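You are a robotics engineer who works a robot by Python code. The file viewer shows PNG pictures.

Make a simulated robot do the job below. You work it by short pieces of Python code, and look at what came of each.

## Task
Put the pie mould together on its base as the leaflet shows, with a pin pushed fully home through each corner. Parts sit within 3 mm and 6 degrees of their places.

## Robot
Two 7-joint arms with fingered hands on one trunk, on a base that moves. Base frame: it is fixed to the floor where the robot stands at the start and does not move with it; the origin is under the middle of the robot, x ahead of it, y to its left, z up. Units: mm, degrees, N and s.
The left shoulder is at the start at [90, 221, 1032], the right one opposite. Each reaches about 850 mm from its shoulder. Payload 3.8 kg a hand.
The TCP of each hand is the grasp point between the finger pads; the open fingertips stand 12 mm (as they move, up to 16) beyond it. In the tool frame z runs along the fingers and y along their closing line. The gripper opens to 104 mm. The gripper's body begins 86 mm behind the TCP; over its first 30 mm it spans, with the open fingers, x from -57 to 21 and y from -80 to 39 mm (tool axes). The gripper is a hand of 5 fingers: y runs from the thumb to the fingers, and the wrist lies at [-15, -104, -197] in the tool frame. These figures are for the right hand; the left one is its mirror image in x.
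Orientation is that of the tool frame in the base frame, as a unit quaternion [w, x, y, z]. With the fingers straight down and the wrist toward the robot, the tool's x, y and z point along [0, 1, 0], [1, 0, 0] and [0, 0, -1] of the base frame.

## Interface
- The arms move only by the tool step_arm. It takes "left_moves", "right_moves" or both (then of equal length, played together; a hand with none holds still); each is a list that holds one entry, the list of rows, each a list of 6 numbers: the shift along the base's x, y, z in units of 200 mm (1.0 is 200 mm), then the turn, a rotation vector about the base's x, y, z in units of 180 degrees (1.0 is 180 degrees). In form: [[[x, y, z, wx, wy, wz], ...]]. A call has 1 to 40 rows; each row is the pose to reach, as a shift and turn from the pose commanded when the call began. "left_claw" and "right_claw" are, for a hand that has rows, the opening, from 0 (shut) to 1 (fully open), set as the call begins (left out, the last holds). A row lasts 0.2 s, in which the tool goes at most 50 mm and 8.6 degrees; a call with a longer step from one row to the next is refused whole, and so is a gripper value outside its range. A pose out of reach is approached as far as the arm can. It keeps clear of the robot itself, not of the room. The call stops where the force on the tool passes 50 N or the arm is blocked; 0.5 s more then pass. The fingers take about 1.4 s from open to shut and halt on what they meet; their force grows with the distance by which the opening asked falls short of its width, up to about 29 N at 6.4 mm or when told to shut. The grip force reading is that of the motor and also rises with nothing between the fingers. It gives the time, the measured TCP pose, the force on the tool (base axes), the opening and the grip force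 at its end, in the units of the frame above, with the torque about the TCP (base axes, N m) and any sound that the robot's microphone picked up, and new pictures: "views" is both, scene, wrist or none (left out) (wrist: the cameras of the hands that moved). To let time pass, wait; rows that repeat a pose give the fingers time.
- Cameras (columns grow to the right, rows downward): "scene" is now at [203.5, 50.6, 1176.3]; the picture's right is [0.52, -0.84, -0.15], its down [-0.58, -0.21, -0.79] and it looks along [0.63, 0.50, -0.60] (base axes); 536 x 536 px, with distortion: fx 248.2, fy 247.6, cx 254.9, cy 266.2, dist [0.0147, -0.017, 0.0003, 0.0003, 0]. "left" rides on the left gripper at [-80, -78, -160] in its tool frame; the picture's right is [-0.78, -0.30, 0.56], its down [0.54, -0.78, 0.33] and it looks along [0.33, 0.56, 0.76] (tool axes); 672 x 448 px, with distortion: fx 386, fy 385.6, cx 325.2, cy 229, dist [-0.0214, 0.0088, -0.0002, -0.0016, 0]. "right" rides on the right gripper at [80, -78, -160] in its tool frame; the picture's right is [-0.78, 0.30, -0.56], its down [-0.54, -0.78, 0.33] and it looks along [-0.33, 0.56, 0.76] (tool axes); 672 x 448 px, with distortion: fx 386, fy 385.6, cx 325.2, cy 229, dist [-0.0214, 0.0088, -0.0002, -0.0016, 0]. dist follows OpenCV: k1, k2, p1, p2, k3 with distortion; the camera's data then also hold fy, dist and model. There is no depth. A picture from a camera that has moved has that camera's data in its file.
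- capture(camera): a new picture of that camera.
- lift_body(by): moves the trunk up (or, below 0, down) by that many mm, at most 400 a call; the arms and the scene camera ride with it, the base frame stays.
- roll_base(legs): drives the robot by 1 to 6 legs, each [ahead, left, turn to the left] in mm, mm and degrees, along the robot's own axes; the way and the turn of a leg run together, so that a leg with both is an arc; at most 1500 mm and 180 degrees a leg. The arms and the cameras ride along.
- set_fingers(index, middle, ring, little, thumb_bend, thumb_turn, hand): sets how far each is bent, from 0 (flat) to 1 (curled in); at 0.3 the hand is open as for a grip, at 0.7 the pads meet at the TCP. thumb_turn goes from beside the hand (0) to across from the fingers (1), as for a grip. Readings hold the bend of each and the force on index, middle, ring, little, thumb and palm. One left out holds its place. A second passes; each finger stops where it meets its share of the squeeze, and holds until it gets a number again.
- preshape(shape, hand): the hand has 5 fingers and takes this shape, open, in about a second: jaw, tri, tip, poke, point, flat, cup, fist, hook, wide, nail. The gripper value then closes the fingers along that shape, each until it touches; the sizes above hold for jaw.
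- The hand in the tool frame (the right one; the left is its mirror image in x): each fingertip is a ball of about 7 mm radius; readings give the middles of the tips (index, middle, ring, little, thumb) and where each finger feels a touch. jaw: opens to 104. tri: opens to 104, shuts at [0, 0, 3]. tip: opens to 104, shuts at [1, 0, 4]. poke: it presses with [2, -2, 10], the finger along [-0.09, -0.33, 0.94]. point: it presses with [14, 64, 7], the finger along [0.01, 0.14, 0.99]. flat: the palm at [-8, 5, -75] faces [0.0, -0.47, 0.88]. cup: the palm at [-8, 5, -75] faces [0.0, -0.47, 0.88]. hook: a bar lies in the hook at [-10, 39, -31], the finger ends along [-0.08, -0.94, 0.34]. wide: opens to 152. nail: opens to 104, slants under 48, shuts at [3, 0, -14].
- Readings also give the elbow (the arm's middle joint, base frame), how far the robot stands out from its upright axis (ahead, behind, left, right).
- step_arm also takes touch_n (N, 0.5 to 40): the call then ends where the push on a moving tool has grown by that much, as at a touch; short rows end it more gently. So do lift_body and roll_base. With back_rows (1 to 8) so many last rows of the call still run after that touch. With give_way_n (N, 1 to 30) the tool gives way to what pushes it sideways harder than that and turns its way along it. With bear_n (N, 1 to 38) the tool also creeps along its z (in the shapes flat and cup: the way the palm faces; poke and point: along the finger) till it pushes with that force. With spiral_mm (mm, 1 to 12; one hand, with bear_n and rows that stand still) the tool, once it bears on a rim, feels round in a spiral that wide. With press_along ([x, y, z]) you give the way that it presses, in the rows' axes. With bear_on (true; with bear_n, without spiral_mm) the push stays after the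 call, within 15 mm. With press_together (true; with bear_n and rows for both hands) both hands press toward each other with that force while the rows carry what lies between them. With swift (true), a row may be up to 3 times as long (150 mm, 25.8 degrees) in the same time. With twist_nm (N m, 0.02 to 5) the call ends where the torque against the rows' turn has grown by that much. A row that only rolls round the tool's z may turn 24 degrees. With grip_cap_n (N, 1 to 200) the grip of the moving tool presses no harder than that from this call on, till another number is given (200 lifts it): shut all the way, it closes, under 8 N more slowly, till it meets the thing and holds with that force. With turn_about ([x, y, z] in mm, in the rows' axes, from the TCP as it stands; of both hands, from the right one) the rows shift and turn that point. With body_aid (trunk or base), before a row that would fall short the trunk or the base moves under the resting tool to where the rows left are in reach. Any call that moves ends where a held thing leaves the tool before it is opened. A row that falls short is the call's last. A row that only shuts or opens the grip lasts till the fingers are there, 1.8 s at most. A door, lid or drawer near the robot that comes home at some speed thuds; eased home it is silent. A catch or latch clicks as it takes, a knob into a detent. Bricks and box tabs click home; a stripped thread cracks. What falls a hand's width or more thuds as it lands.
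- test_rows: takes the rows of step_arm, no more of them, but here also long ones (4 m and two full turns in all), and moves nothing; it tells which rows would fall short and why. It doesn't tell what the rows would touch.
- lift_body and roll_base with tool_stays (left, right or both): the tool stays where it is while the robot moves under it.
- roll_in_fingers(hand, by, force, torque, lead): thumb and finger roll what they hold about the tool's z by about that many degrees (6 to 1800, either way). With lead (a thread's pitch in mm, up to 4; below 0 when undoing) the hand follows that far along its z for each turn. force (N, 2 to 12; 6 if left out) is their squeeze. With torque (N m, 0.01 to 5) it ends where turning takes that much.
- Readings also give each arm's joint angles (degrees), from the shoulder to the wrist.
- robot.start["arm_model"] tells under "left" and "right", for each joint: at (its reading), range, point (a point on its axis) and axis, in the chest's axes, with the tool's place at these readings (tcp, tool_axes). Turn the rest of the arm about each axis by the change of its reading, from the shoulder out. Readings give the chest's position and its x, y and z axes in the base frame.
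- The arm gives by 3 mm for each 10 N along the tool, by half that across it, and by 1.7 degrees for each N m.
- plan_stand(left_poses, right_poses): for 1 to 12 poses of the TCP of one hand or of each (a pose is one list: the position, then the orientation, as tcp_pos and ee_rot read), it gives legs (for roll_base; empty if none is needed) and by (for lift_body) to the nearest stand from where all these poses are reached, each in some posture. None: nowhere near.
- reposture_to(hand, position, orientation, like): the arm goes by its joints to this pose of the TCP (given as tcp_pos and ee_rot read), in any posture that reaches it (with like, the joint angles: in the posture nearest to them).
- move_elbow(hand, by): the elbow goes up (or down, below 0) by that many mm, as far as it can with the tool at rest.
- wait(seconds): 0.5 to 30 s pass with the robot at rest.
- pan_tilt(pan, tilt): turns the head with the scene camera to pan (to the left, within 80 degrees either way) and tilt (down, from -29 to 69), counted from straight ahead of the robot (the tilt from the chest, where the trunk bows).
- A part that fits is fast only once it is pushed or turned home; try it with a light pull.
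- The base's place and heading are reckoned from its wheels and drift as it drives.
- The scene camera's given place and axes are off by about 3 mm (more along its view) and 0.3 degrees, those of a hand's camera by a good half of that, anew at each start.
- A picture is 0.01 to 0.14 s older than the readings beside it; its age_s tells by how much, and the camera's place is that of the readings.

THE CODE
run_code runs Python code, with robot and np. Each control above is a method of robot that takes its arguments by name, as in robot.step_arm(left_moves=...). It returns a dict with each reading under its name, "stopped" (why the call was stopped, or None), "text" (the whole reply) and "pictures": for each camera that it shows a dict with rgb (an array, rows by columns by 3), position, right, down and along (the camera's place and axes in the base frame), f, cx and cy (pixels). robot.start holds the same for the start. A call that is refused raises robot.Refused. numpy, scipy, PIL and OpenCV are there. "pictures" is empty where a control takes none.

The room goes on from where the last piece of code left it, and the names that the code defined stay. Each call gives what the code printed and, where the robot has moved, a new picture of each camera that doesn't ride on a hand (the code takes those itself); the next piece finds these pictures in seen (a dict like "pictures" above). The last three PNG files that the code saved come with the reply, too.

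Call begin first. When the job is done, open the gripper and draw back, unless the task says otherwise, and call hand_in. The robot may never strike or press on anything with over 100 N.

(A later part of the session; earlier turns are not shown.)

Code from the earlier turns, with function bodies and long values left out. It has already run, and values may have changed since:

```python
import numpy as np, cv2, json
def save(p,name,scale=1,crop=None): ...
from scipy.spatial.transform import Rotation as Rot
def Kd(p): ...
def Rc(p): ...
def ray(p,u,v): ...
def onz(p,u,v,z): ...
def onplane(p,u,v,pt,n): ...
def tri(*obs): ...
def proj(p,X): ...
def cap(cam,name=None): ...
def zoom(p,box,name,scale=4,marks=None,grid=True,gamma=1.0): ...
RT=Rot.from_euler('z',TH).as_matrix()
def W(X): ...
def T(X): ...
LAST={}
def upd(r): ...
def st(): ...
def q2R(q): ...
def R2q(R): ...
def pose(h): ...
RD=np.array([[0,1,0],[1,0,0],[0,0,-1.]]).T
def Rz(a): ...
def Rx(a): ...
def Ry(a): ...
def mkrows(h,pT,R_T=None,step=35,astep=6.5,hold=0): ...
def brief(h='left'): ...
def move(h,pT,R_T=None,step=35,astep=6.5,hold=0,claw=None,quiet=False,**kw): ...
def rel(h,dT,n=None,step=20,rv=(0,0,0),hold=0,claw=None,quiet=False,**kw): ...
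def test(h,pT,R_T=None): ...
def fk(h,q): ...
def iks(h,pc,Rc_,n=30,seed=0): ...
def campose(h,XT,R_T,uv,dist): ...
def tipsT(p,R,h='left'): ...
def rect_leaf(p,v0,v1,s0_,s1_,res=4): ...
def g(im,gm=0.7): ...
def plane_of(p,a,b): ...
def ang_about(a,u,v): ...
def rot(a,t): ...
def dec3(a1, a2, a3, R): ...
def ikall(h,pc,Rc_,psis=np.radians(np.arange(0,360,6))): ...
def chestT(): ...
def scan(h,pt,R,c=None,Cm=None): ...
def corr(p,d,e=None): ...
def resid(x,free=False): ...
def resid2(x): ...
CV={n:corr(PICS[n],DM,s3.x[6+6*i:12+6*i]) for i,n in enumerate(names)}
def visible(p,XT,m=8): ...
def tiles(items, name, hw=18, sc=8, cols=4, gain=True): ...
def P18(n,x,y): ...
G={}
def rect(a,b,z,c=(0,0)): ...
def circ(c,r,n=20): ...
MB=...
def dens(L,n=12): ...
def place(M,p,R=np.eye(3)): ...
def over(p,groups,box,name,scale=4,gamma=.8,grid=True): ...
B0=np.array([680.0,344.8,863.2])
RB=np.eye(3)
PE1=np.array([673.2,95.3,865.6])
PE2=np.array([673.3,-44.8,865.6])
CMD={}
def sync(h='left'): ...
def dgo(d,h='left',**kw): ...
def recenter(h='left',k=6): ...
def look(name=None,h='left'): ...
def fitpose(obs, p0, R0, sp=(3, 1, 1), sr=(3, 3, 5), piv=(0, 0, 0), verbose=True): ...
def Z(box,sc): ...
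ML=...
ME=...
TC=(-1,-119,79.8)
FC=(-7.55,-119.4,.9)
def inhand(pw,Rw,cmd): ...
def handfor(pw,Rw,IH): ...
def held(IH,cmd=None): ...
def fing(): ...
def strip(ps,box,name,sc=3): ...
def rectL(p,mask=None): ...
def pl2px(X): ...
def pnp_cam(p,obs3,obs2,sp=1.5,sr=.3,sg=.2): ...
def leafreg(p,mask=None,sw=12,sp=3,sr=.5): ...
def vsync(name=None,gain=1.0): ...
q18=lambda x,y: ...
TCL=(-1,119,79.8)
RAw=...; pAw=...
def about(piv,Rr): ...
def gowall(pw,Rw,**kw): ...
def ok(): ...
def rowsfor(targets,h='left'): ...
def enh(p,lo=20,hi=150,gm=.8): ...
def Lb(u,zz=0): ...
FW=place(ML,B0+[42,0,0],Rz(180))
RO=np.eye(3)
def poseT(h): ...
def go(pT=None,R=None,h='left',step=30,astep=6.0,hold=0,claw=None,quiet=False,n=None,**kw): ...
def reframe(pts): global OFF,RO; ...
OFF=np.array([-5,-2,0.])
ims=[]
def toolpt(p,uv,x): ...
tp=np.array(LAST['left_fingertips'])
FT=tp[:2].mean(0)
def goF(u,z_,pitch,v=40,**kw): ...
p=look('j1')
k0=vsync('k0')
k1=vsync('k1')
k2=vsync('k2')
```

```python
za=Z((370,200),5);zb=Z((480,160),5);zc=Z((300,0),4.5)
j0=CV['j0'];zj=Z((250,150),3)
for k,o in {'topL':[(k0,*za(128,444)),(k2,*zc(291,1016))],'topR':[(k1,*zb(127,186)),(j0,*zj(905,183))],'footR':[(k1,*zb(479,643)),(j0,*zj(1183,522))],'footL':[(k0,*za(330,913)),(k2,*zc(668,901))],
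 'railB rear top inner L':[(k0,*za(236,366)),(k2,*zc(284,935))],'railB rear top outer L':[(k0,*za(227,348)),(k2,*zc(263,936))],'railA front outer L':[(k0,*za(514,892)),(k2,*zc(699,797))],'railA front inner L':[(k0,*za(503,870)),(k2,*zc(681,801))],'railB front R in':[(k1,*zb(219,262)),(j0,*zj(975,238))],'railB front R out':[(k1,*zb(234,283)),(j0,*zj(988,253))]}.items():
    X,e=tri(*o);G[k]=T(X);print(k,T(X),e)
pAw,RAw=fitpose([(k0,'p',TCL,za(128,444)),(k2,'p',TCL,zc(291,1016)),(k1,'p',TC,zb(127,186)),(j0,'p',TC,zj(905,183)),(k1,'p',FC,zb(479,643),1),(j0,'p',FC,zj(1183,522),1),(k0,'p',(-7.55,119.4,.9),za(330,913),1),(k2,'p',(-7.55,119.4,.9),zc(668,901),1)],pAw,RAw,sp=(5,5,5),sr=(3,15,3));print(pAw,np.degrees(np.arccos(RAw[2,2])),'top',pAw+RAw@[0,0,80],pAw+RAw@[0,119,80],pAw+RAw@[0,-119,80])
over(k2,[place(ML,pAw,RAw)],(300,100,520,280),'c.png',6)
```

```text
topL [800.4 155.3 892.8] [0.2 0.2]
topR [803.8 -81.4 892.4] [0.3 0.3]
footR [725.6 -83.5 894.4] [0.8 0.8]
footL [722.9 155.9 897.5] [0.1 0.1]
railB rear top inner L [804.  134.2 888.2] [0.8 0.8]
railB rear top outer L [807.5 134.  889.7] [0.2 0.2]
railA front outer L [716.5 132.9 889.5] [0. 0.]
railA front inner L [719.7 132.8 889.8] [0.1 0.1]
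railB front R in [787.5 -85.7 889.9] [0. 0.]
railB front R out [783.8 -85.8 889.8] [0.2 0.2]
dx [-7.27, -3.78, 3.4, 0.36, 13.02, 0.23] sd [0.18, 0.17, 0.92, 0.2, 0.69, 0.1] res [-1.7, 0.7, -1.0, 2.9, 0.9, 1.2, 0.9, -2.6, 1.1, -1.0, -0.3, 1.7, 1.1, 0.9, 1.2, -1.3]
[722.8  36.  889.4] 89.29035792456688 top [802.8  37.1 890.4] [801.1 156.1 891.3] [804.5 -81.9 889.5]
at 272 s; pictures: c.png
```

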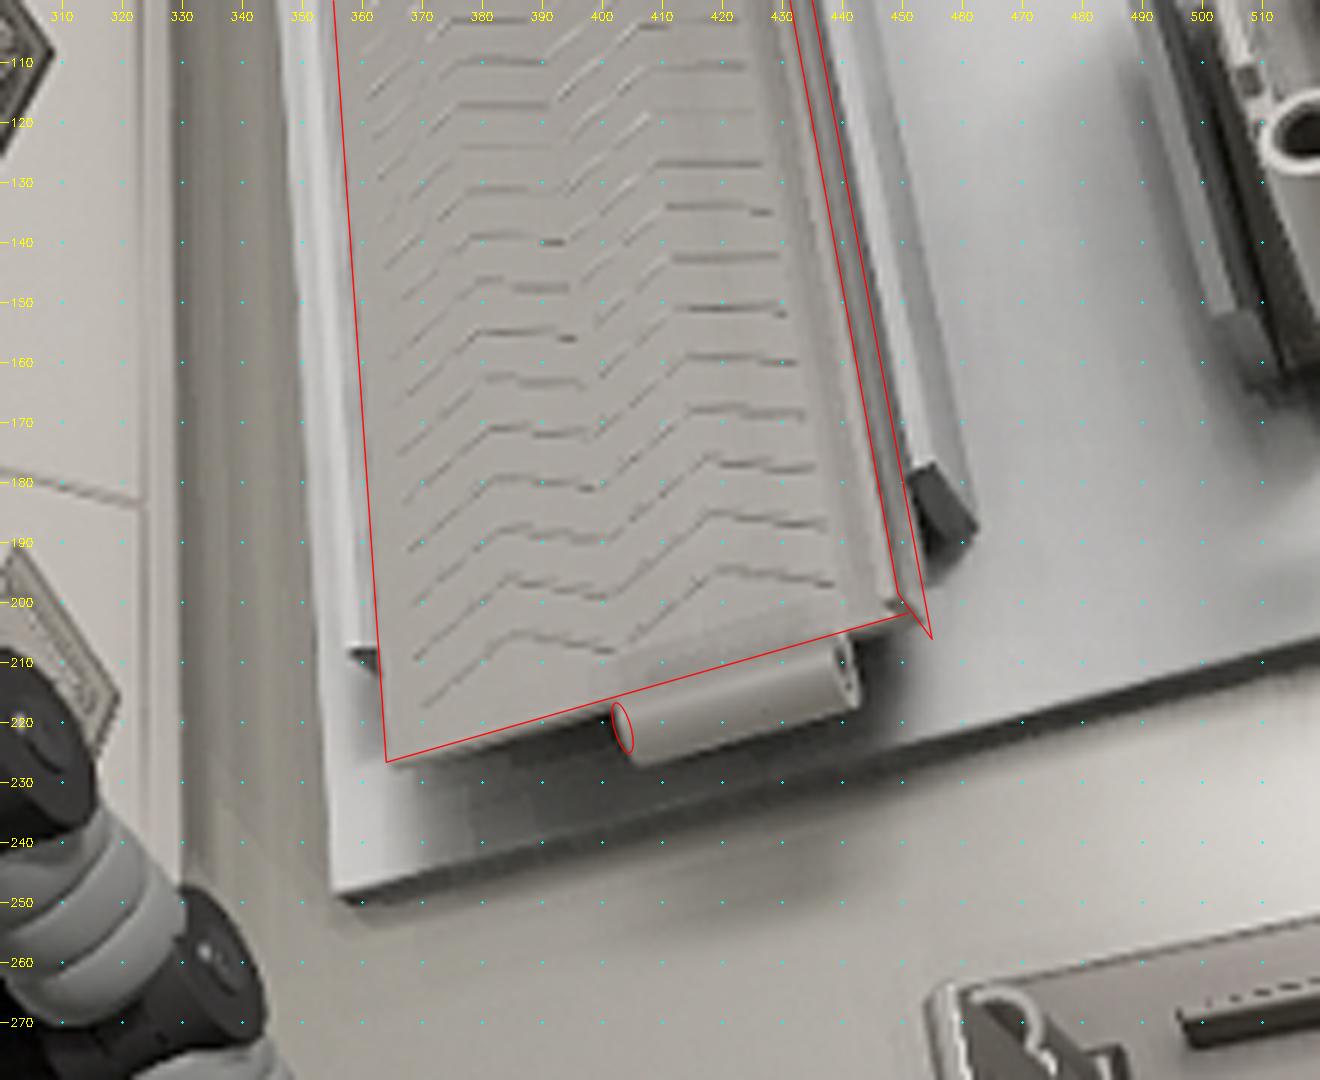

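```python
for n in ['e0','e1','e2','f1','f3','f7']:
    p=CV[n]; print(n,end=' '); leafreg(p['raw'],sw=16,sp=8,sr=1.5)
print('rackBL',T(tri(P18('c1',522,456),P18('b1',926,121),P18('c5',1170,478))[0]),'rackBR',T(tri(P18('rk0',825,401),P18('rk5',772,277),P18('rk6',742,165))[0]))
go((690,260,1050),RD,quiet=True);k3=vsync('k3');over(k3,[place(MB,B0,RB),FW,place(ME,PE1)],(330,100,672,448),'a.png',3.5)
go((680,0,1050),RD,quiet=True);k4=vsync('k4');over(k4,[place(ME,PE2),place(ME,PE1)],(330,100,672,448),'b.png',3.5)
```

```text
e0 leafreg n 25 rms 0.13 cam [0.95, 0.65, 0.28, -0.0, 0.11, -0.01] tcp None
e1 leafreg n 17 rms 0.15 cam [1.98, 0.84, 0.41, -0.04, 0.08, -0.03] tcp None
e2 leafreg n 10 rms 0.09 cam [-0.35, -2.04, 1.24, 0.07, 0.15, 0.08] tcp None
f1 leafreg n 10 rms 0.13 cam [-3.26, -3.74, 0.26, 0.25, 0.17, 0.84] tcp None
f3 leafreg n 17 rms 0.15 cam [-4.35, -2.47, -0.19, -0.04, 0.03, 0.57] tcp None
f7 leafreg n 18 rms 0.21 cam [-5.12, -2.01, 0.35, -0.0, 0.08, 0.67] tcp None
rackBL [833.6 164.1 865.3] rackBR [ 832.9 -113.2  866.5]
leafreg n 9 rms 0.07 cam [0.29, 0.31, 0.17, -0.15, -0.04, 0.27] tcp [0.02, 0.25, 0.01, -0.15, -0.04, 0.27]
leafreg n 38 rms 0.09 cam [0.8, -0.36, -0.53, 0.19, 0.21, -0.17] tcp [0.46, -0.05, -0.54, 0.19, 0.21, -0.17]
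at 277 s; pictures: scene, a.png, b.png
```

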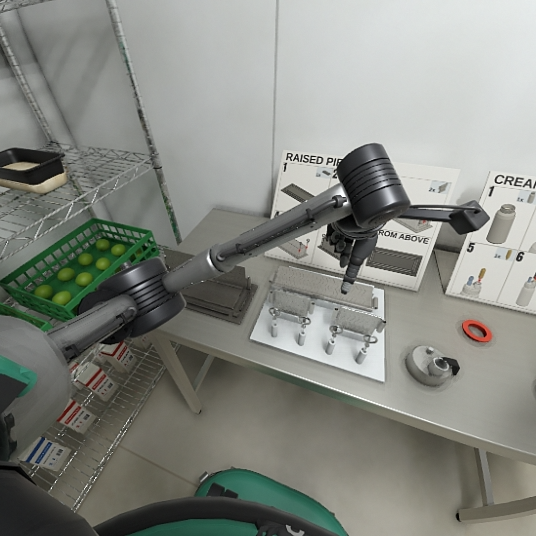

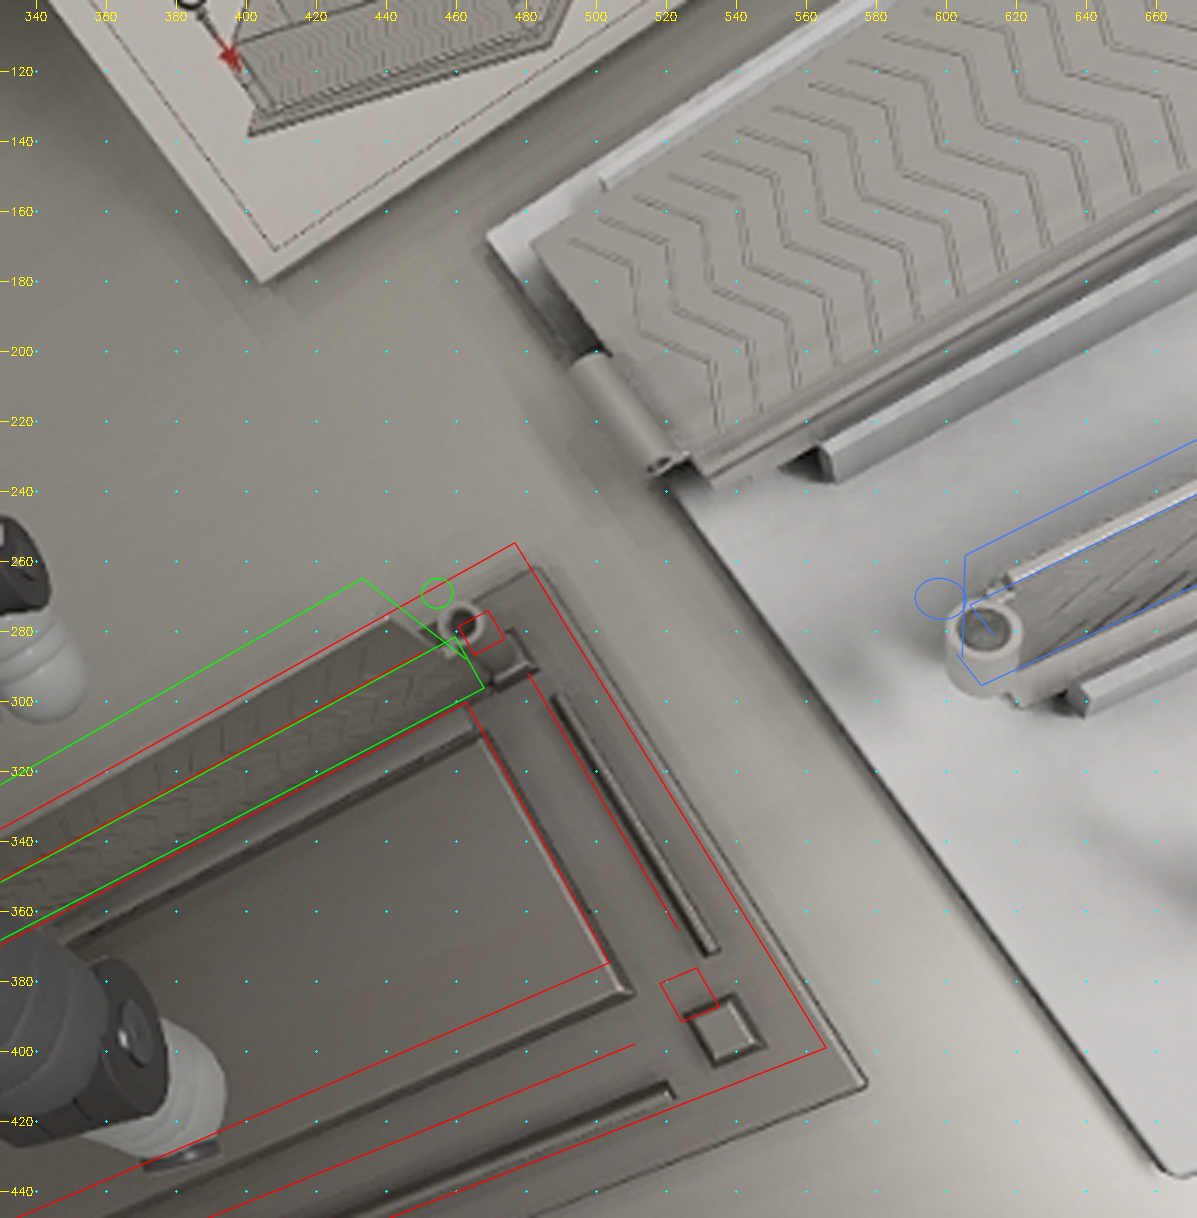

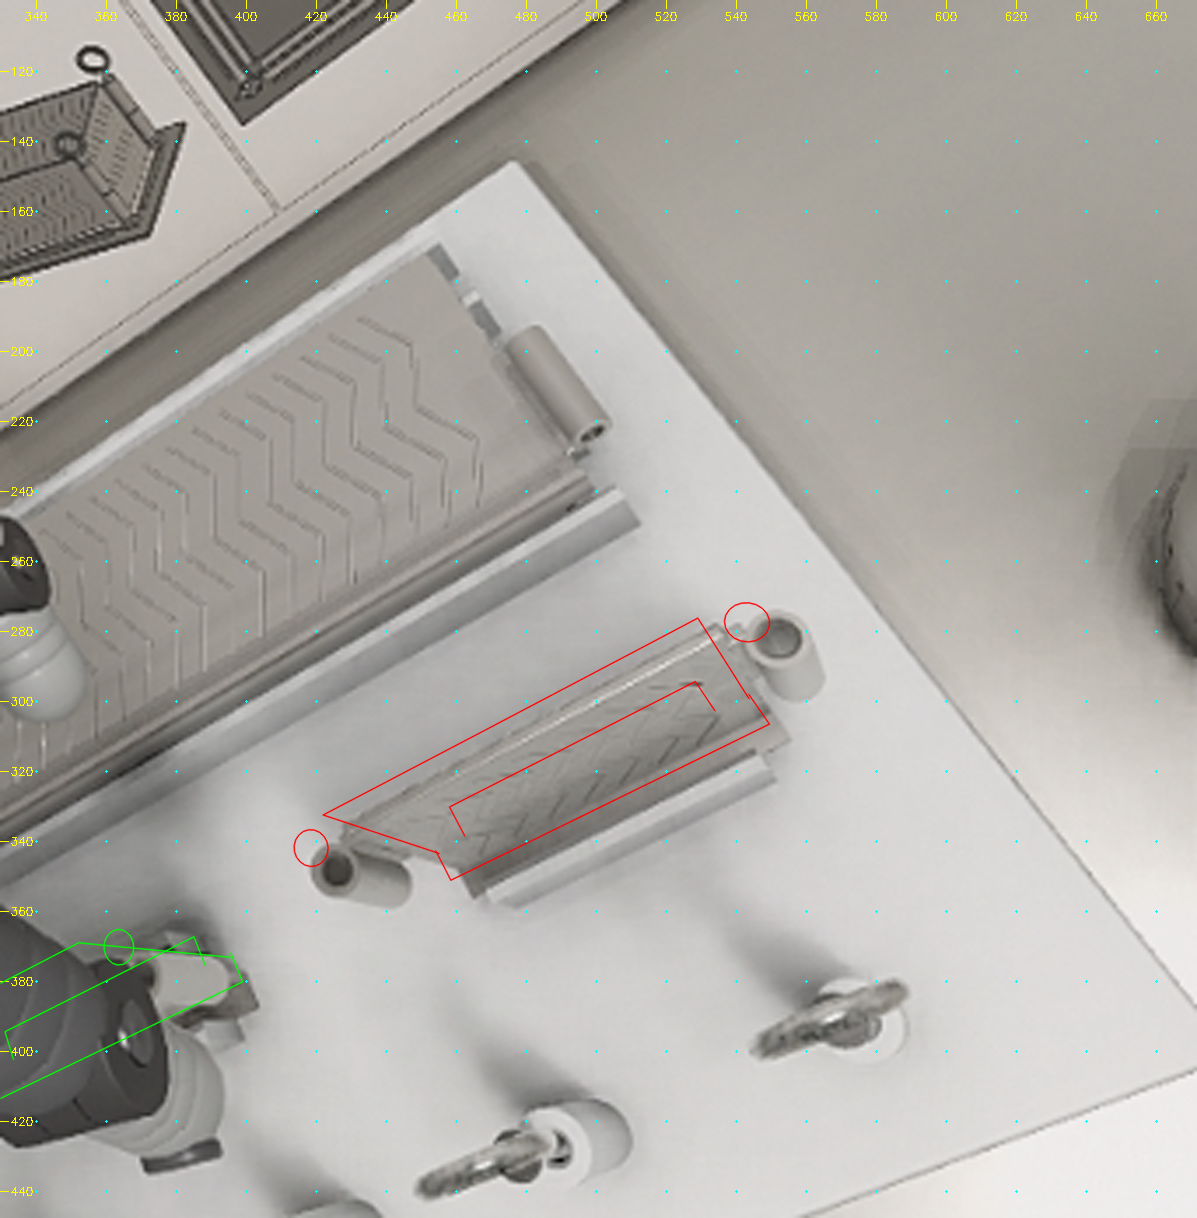

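```python
za=Z((330,100),3.5)
obs=[(k3,'p',(744.2,200.6,863),za(539,567)),(k3,'p',(615.6,200.6,863),za(867,1083)),(k3,'p',(633.9,218.5,868),za(724,1026)),(k3,'p',(646.4,231.3,863.5),za(635,993)),(k3,'p',(833.6,164.1,865.6),za(486,234)),
(k4,'p',(832.9,-113.2,865.8),za(515,160)),(k4,'p',(669.2,-90.8,940.8),za(779,636)),(k4,'p',(669.2,1.2,941.1),za(336,869)),(k1,'p',(832.9,-113.2,865.8),Z((480,160),5)(266,20))]
Sp,SR=fitpose(obs,np.zeros(3),np.eye(3),sp=(10,10,.5),sr=(.05,.05,2),piv=(750,50,865));print(Sp,Rot.from_matrix(SR).as_euler('ZYX',degrees=True))
# leaflet-frame = SR@true+Sp
def xform(p,R,t):
    q=dict(p);q['position']=W(R@T(p['position'])+t);q['right'],q['down'],q['along']=(RT@R@RT.T@Rc(p)).T
    if 'cmd' in p: q['cmd']=(R@p['cmd'][0]+t,R@p['cmd'][1])
    return q
def toTrue(p): return xform(p,SR.T,-SR.T@Sp)
def vsync(name=None,gain=1.0,minn=12):
    p=look(name);q,et=leafreg(xform(p,SR,Sp));q=toTrue(q)
    if et is not None:
        pc,R=CMD['left'];CMD['left']=(pc+gain*et[:3],Rot.from_rotvec(np.radians(gain*et[3:])).as_matrix()@R);q['cmd']=CMD['left']
    if name: CV[name]=q
    return q
CMD['left']=(SR.T@(CMD['left'][0]-Sp),SR.T@CMD['left'][1]);RO=SR.T@RO;OFF=SR.T@(OFF-Sp);print(OFF,Rot.from_matrix(RO).as_euler('ZYX',degrees=True))
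for n in ['k0','k1','k2','k3','k4','j0']: CV[n]=toTrue(CV[n])
pAw=SR.T@(pAw-Sp);RAw=SR.T@RAw;print(pAw,pAw+RAw@[0,119,80],pAw+RAw@[0,-119,80])
for k in G:
    if k.startswith('rail') and k!='railL top' or k in('topL','topR','footL','footR'): print(k,SR.T@(G[k]-Sp))
p=vsync()
```

```text
dx [-6.53, -2.01, 0.58, -0.0, -0.04, 0.54] sd [0.13, 0.1, 0.33, 0.05, 0.05, 0.03] res [-1.3, -2.7, -0.5, -0.8, 1.2, 0.4, 3.6, 0.1, -0.2, -0.2, -0.2, 2.2, -1.0, 0.5, -1.7, -0.8, 0.7, 1.8]
[-5.5 -9.1  0.1] [ 0.5 -0.  -0. ]
[-0.3 -2.3 -0. ] [0.2 0.  0. ]
[729.3  38.2 888.8] [808.7 157.6 890.7] [809.8 -80.4 888.9]
topL [808.  156.8 892.2]
topR [809.1 -80.  891.8]
footR [730.9 -81.3 893.8]
footL [730.5 158.1 896.9]
railB rear top inner L [811.4 135.7 887.5]
railB rear top outer L [814.8 135.4 889.1]
railA front outer L [723.9 135.2 888.9]
railA front inner L [727.  135.1 889.3]
railB front R in [792.8 -84.1 889.3]
railB front R out [789.  -84.1 889.2]
leafreg n 38 rms 0.08 cam [-0.21, 0.07, -0.26, -0.0, -0.05, -0.01] tcp [-0.05, 0.04, -0.19, -0.0, -0.05, -0.01]
at 277 s; pictures: none, as the robot has not moved
```

```python
go((770,155,1020),RD,quiet=True)
upd(robot.preshape(shape='poke',hand='left'));upd(robot.wait(seconds=1.5));fing();a=look()
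upd(robot.set_fingers(index=0.76,hand='left'));upd(robot.wait(seconds=2));fing();b=look()
strip([a,b],(130,150,430,448),'a.png',2.5)
```

```text
tips [[-1.7, 0.7, 3.8], [8.8, -3.0, -47.3], [24.8, -6.8, -56.6], [36.8, -8.2, -60.7], [-6.0, -2.3, -41.7]] F [0.0, 0.0, 0.0, 0.0, 0.1, 0.1] w 0.0 bend [0.71, 0.93, 0.95, 0.96, 1.0, 1.0]
   tips [[-6.5, 13.7, 7.4], [8.8, -3.0, -47.3], [24.8, -6.8, -56.6], [36.8, -8.2, -60.7], [-6.0, -2.3, -41.7]] F [0.0, 0.0, 0.1, 0.1, 0.0, 0.0] w 35.7 bend [0.59, 0.93, 0.95, 0.96, 1.0, 1.0]
at 285 s; pictures: scene, a.png
```

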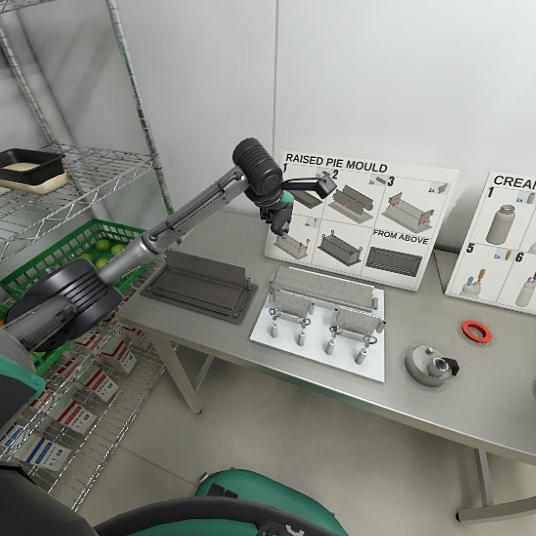

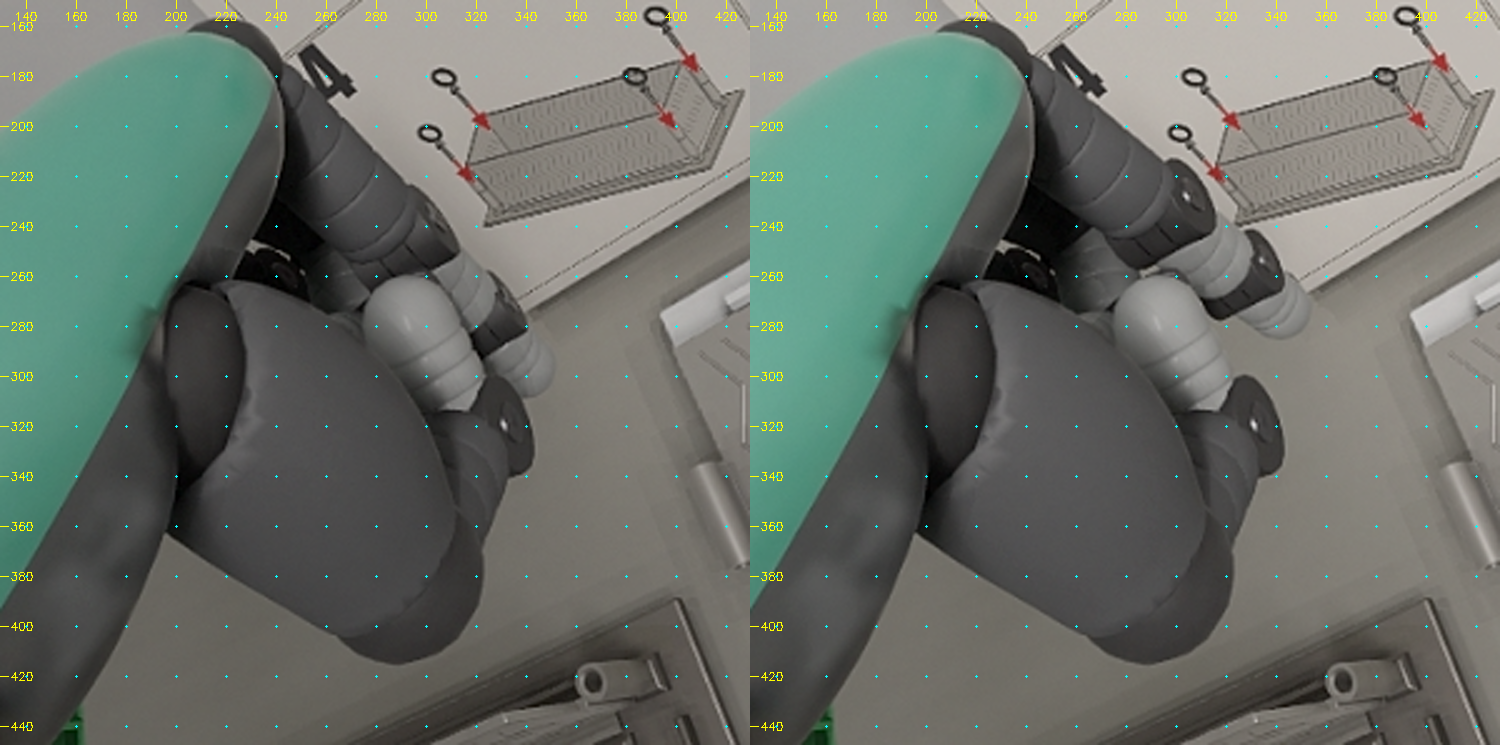

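```python
r=upd(robot.set_fingers(index=0.77,hand='left'));print(r['text'][:100]);fing();upd(robot.wait(seconds=2));fing();b=look()
zoom(b,(230,170,400,360),'a.png',5)
```

```text
time_s: 285.9
left_tcp_pos: [689.6, 375.6, 1022.8]
left_ee_rot: [0.001, 0.593, 0.805, -0.004]
left_f
   tips [[-7.4, 11.7, 6.3], [8.8, -3.0, -47.3], [24.8, -6.8, -56.6], [36.8, -8.2, -60.7], [-6.0, -2.3, -41.7]] F [0.1, 0.1, 0.0, 0.0, 0.0, 0.0] w 34.2 bend [0.63, 0.93, 0.95, 0.96, 1.0, 1.0]
   tips [[-6.2, -1.1, 0.0], [8.8, -3.0, -47.3], [24.8, -6.8, -56.6], [36.8, -8.2, -60.7], [-6.0, -2.3, -41.7]] F [0.0, 0.1, 0.1, 0.1, 0.0, 0.1] w 26.0 bend [0.73, 0.93, 0.95, 0.96, 1.0, 1.0]
at 288 s; pictures: scene, a.png
```

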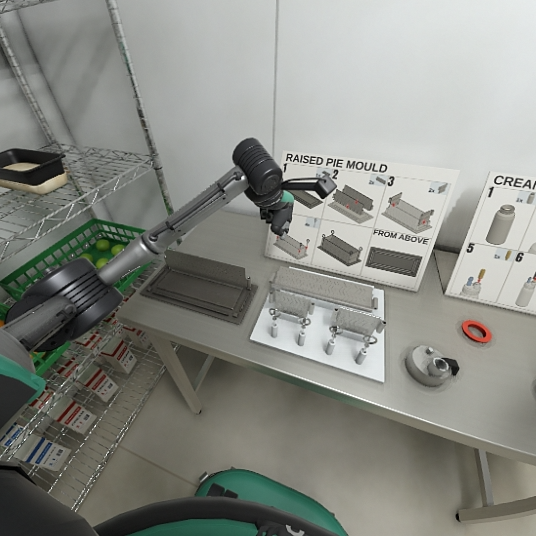

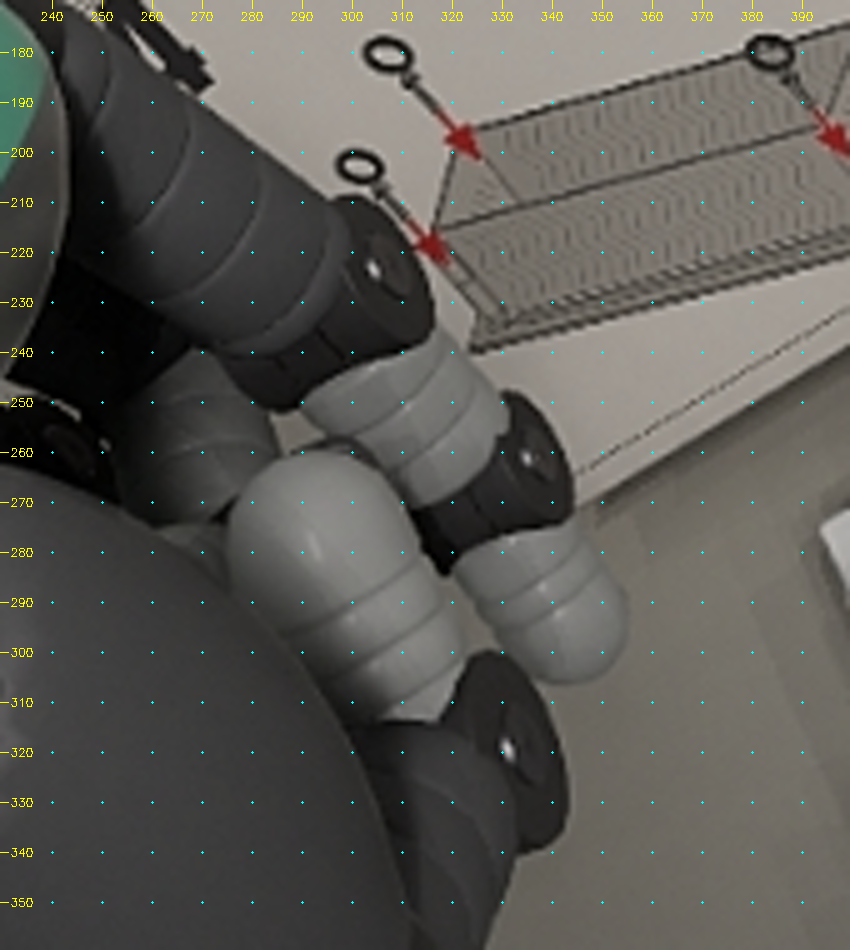

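```python
upd(robot.set_fingers(index=0.735,hand='left'));upd(robot.wait(seconds=3));fing();b=look()
print('thumb IP',toolpt(b,(332,319),-16),toolpt(b,(332,319),-14),'index DIP',toolpt(b,(336.5,261),-14))
FT=np.array(LAST['left_fingertips'][0]);print(FT)
goF(815,960,15,v=149);p=vsync('m0')
goF(823,915,15,v=149,step=10,touch_n=3);p=look('m1');print(T(tri((p,*proj(p,W(CMD['left'][0]+CMD['left'][1]@FT))),(CV['m0'],0,0))[0])*0)
over(p,[place(ML,pAw,RAw)],(250,200,560,448),'a.png',4)
```

```text
tips [[-6.4, -0.7, -0.1], [8.8, -3.0, -47.3], [24.8, -6.8, -56.6], [36.8, -8.2, -60.7], [-6.0, -2.3, -41.7]] F [0.0, 0.0, 0.1, 0.1, 0.1, 0.0] w 25.7 bend [0.73, 0.93, 0.95, 0.96, 1.0, 1.0]
thumb IP [-16.  -26.5 -37.1] [-14.  -24.9 -33.2] index DIP [-14.   10.7  -9.2]
[-6.4 -0.7 -0.1]
left pT [815.7 153.2 961.1] ypr [-0.  15.6 -0.2] F [-0.  -0.1 -0.1] M [-16.  15. -10.] w 25.7 gf 0.1 elbowT [ 484.1  317.8 1101.3] q [61.6, 21.0, -44.5, 71.9, 38.8, -88.7, 30.6] stopped: None
    err [0.0, -2.24, 1.34, -0.21, 0.6, 0.05] meanF 
leafreg n 14 rms 0.12 cam [2.37, -1.24, 2.09, -0.22, 0.77, -0.09] tcp [0.12, -1.97, 1.33, -0.22, 0.77, -0.09]
left pT [823.1 157.1 914.1] ypr [ 0.3 14.5  0.3] F [ 0.9 -0.1 -0.3] M [ -6. -19. -20.] w 25.7 gf 0.1 elbowT [ 482.9  317.  1086.9] q [58.6, 20.0, -45.7, 67.8, 36.2, -81.8, 29.7] stopped: None
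    err [-0.53, 1.74, -0.66, 0.32, -0.47, 0.21] meanF 
[0. 0. 0.]
at 295 s; pictures: scene, a.png
```

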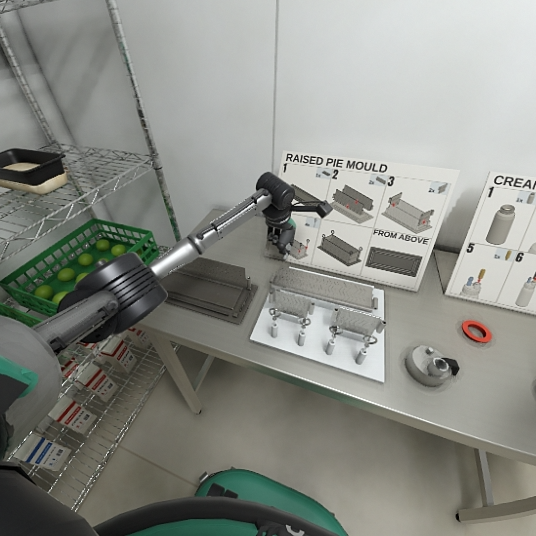

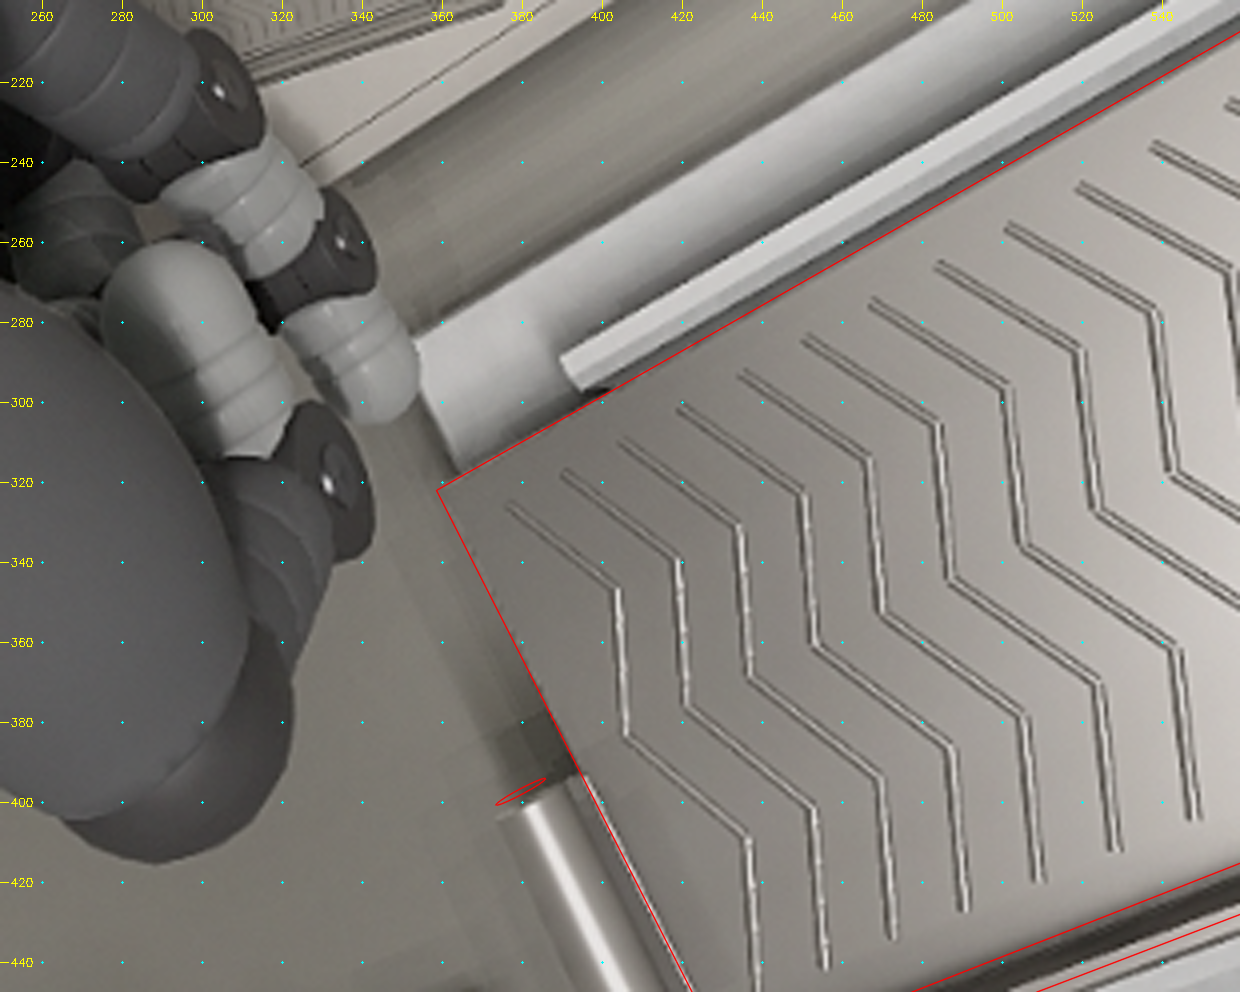

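```python
goF(821.5,880,15,v=147.5,step=5,touch_n=3,hold=1);a=look()
goF(803,880,15,v=147.5,step=3,touch_n=3,hold=2);fing();b=look()
strip([a,b],(290,230,460,400),'a.png',4)
```

```text
left pT [821.9 156.2 879.2] ypr [ 0.3 14.5  0.3] F [ 1.2 -0.3  1. ] M [  4. -22.  20.] w 25.7 gf 0.1 elbowT [ 474.5  312.4 1077.9] q [56.1, 19.3, -46.4, 65.5, 34.8, -77.7, 29.5] stopped: None
    err [-0.29, 2.26, -0.56, 0.32, -0.47, 0.21] meanF 
left pT [802.7 156.8 878.5] ypr [ 0.3 14.5  0.2] F [-0.4  1.  -0.2] M [ 16. -15. -20.] w 26.1 gf 0.1 elbowT [ 461.2  326.7 1068.1] q [54.0, 22.6, -47.4, 72.3, 35.6, -79.4, 32.6] stopped: None
    err [-0.95, 2.9, -1.25, 0.23, -0.53, 0.23] meanF [ 0.3  0.  -0.2]
   tips [[-6.4, -0.7, -0.1], [8.8, -3.0, -47.3], [24.8, -6.8, -56.6], [36.8, -8.2, -60.7], [-6.0, -2.3, -41.7]] F [0.2, 0.0, 0.0, 0.0, 0.0, 0.0] w 26.1 bend [0.73, 0.93, 0.95, 0.96, 1.0, 1.0]
at 299 s; pictures: scene, a.png
```

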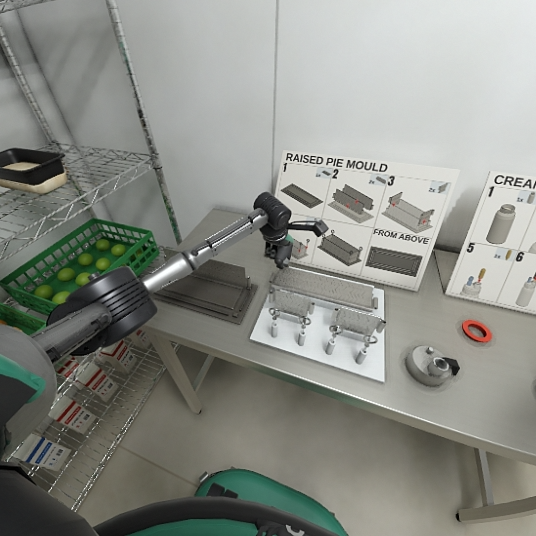

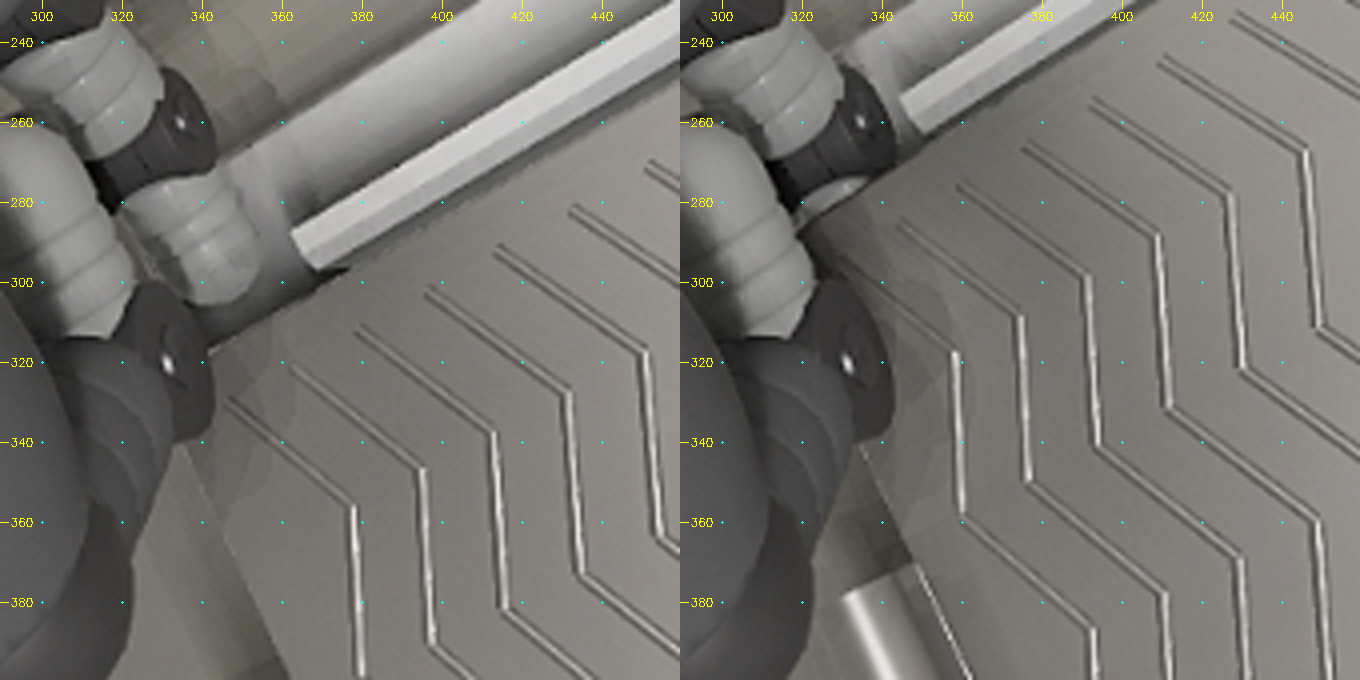

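```python
ims=[]
for u,z_,pt in [(801.5,896.2,15),(796,908.4,12),(788,918.5,8)]:
    r=goF(u,z_,pt,v=146,step=2.5,touch_n=3,hold=1);ims.append(look())
    if r['stopped']: break
fing();strip(ims,(300,150,600,448),'a.png',1.8)
s=cap('scene');zoom(s,(245,230,400,350),'b.png',7)
```

```text
left pT [801.6 154.3 895.3] ypr [ 0.3 14.5  0.2] F [ 0.8  0.4 -0.7] M [-26.  18.  30.] w 26.1 gf 0.1 elbowT [ 462.9  329.3 1070.8] q [54.7, 22.9, -46.8, 74.2, 35.9, -81.7, 33.0] stopped: None
    err [-0.52, 1.91, -0.65, 0.23, -0.53, 0.23] meanF 
left pT [797.  155.2 908.3] ypr [ 0.6 11.8  0.1] F [ 0.6 -0.5  0.3] M [-7. 13. 10.] w 26.5 gf 0.8 elbowT [ 458.8  342.3 1067.3] q [53.2, 25.1, -46.3, 80.2, 34.5, -82.3, 35.6] stopped: None
    err [0.34, 2.81, 0.12, 0.1, -0.23, 0.61] meanF 
left pT [788.  154.3 916.6] ypr [0.2 7.2 0.1] F [ 0.5 -0.5 -0.1] M [ 9. 29.  0.] w 25.6 gf 0.1 elbowT [ 445.8  356.9 1060.9] q [50.5, 28.2, -45.8, 87.6, 32.2, -81.2, 38.3] stopped: None
    err [-0.63, 1.89, -1.72, 0.11, -0.77, 0.22] meanF 
   tips [[-6.0, -0.2, -0.3], [8.8, -3.0, -47.3], [24.8, -6.8, -56.6], [36.8, -8.2, -60.7], [-6.0, -2.3, -41.7]] F [0.1, 0.0, 0.0, 0.0, 0.1, 0.0] w 25.6 bend [0.73, 0.93, 0.95, 0.96, 1.0, 1.0]
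at 305 s; pictures: scene, a.png, b.png
```

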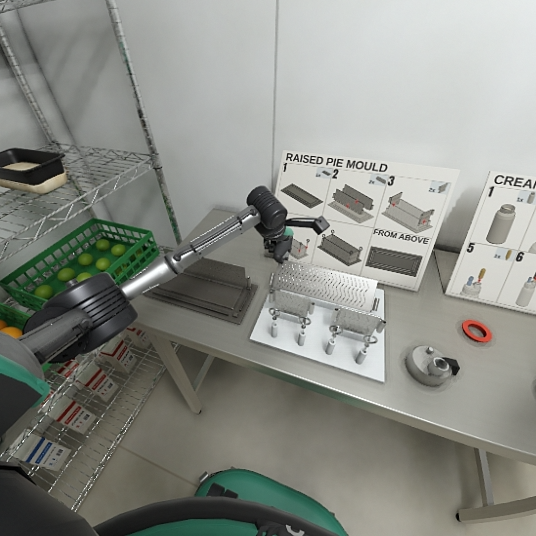

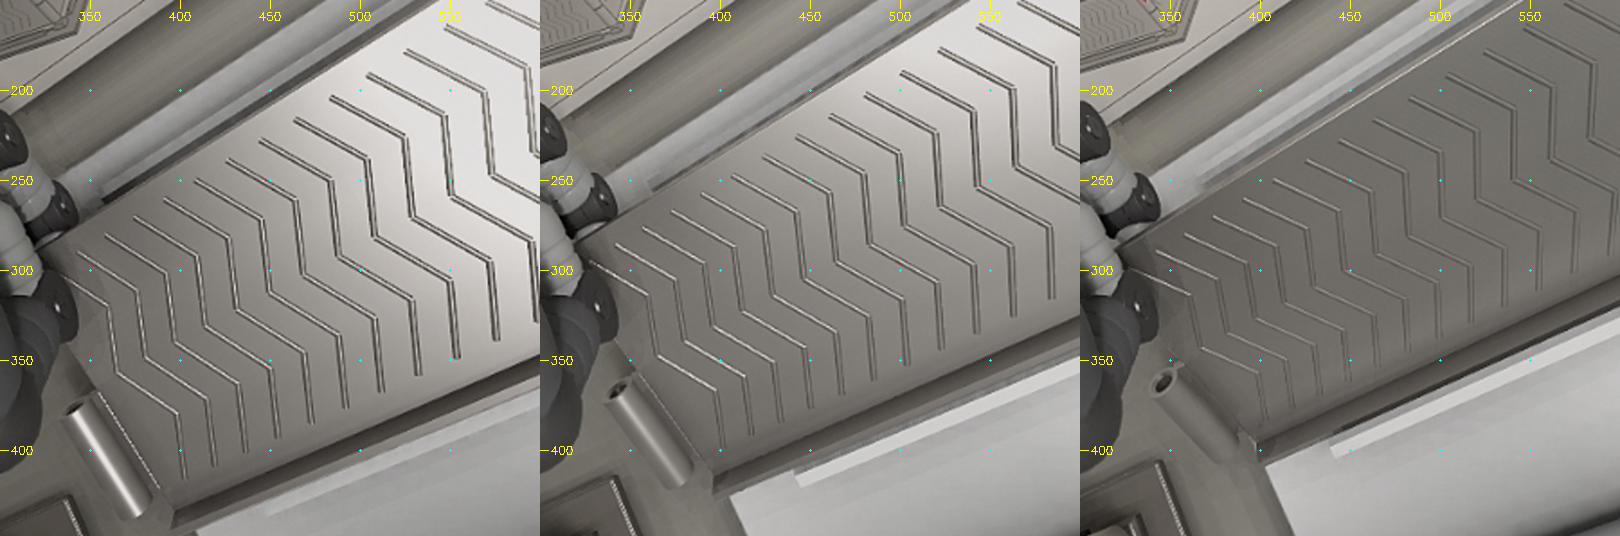

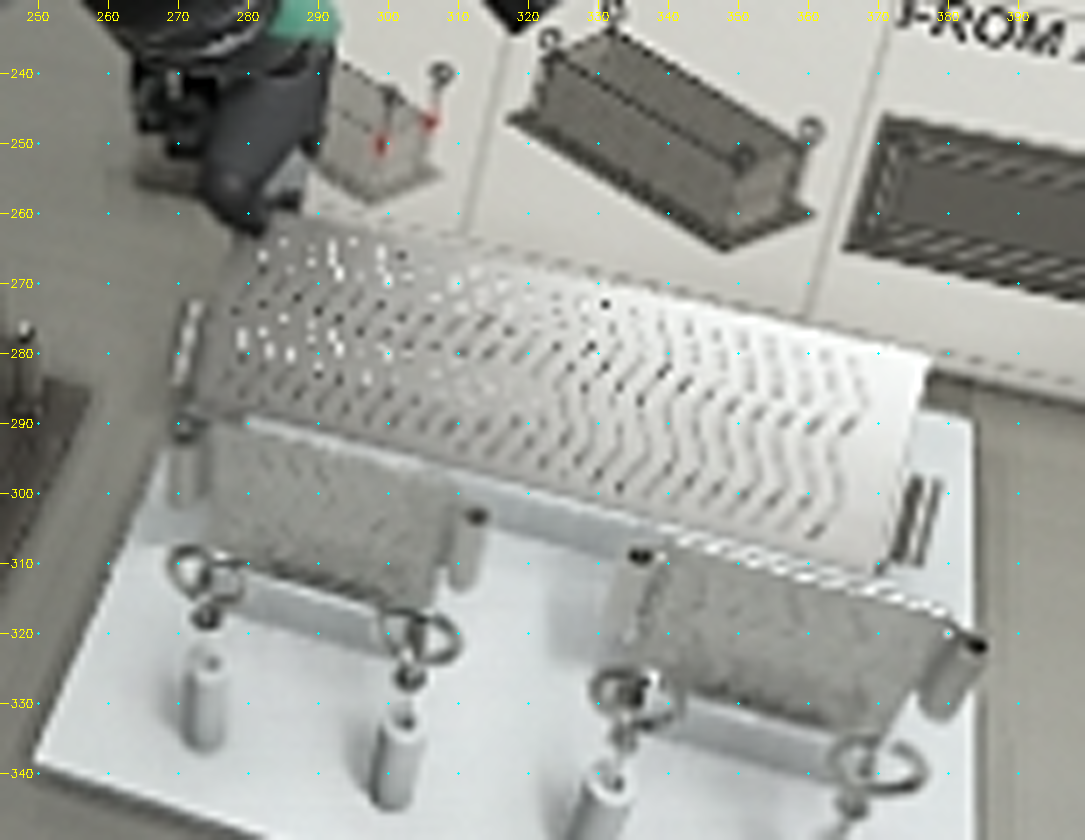

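```python
ims=[]
for u,z_,pt in [(778,924.5,4),(766,927,0),(753,928,0)]:
    r=goF(u,z_,pt,v=146,step=2,touch_n=3,hold=1);ims.append(look())
    if r['stopped']: break
fing();strip(ims,(300,150,600,448),'a.png',1.8)
over(ims[-1],[place(ML,(738.3,38.5,865.6))],(280,100,672,448),'b.png',3)
```

```text
left pT [778.  153.6 923.7] ypr [ 0.3  3.5 -0.3] F [ 0.4 -0.7 -0.6] M [-17.  47. -10.] w 26.1 gf 0.0 elbowT [ 432.2  369.1 1055.7] q [47.6, 31.1, -45.4, 94.4, 29.7, -80.1, 41.2] stopped: None
    err [-0.68, 1.21, -0.66, -0.28, -0.48, 0.3] meanF 
left pT [766.9 154.  924.6] ypr [ 0.4 -0.6  0.1] F [ 0.2 -0.1 -0.6] M [  7. -13. -10.] w 25.6 gf 0.4 elbowT [ 415.7  380.7 1049.5] q [44.3, 33.9, -45.5, 100.8, 25.9, -78.7, 44.4] stopped: None
    err [0.23, 1.57, -2.3, 0.07, -0.63, 0.36] meanF 
left pT [752.  154.  927.3] ypr [ 0.4 -0.6  0.1] F [-0.1  0.7 -0.1] M [-35.  21. -30.] w 25.6 gf 0.0 elbowT [ 410.   387.7 1049.2] q [42.8, 35.2, -45.2, 104.2, 25.6, -79.9, 45.6] stopped: None
    err [-1.73, 1.56, -0.59, 0.07, -0.63, 0.36] meanF 
   tips [[-5.4, 0.1, -0.6], [8.8, -3.0, -47.3], [24.8, -6.8, -56.6], [36.8, -8.2, -60.7], [-6.0, -2.3, -41.7]] F [0.0, 0.0, 0.0, 0.0, 0.2, 0.0] w 25.6 bend [0.73, 0.93, 0.95, 0.96, 1.0, 1.0]
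at 311 s; pictures: scene, a.png, b.png
```

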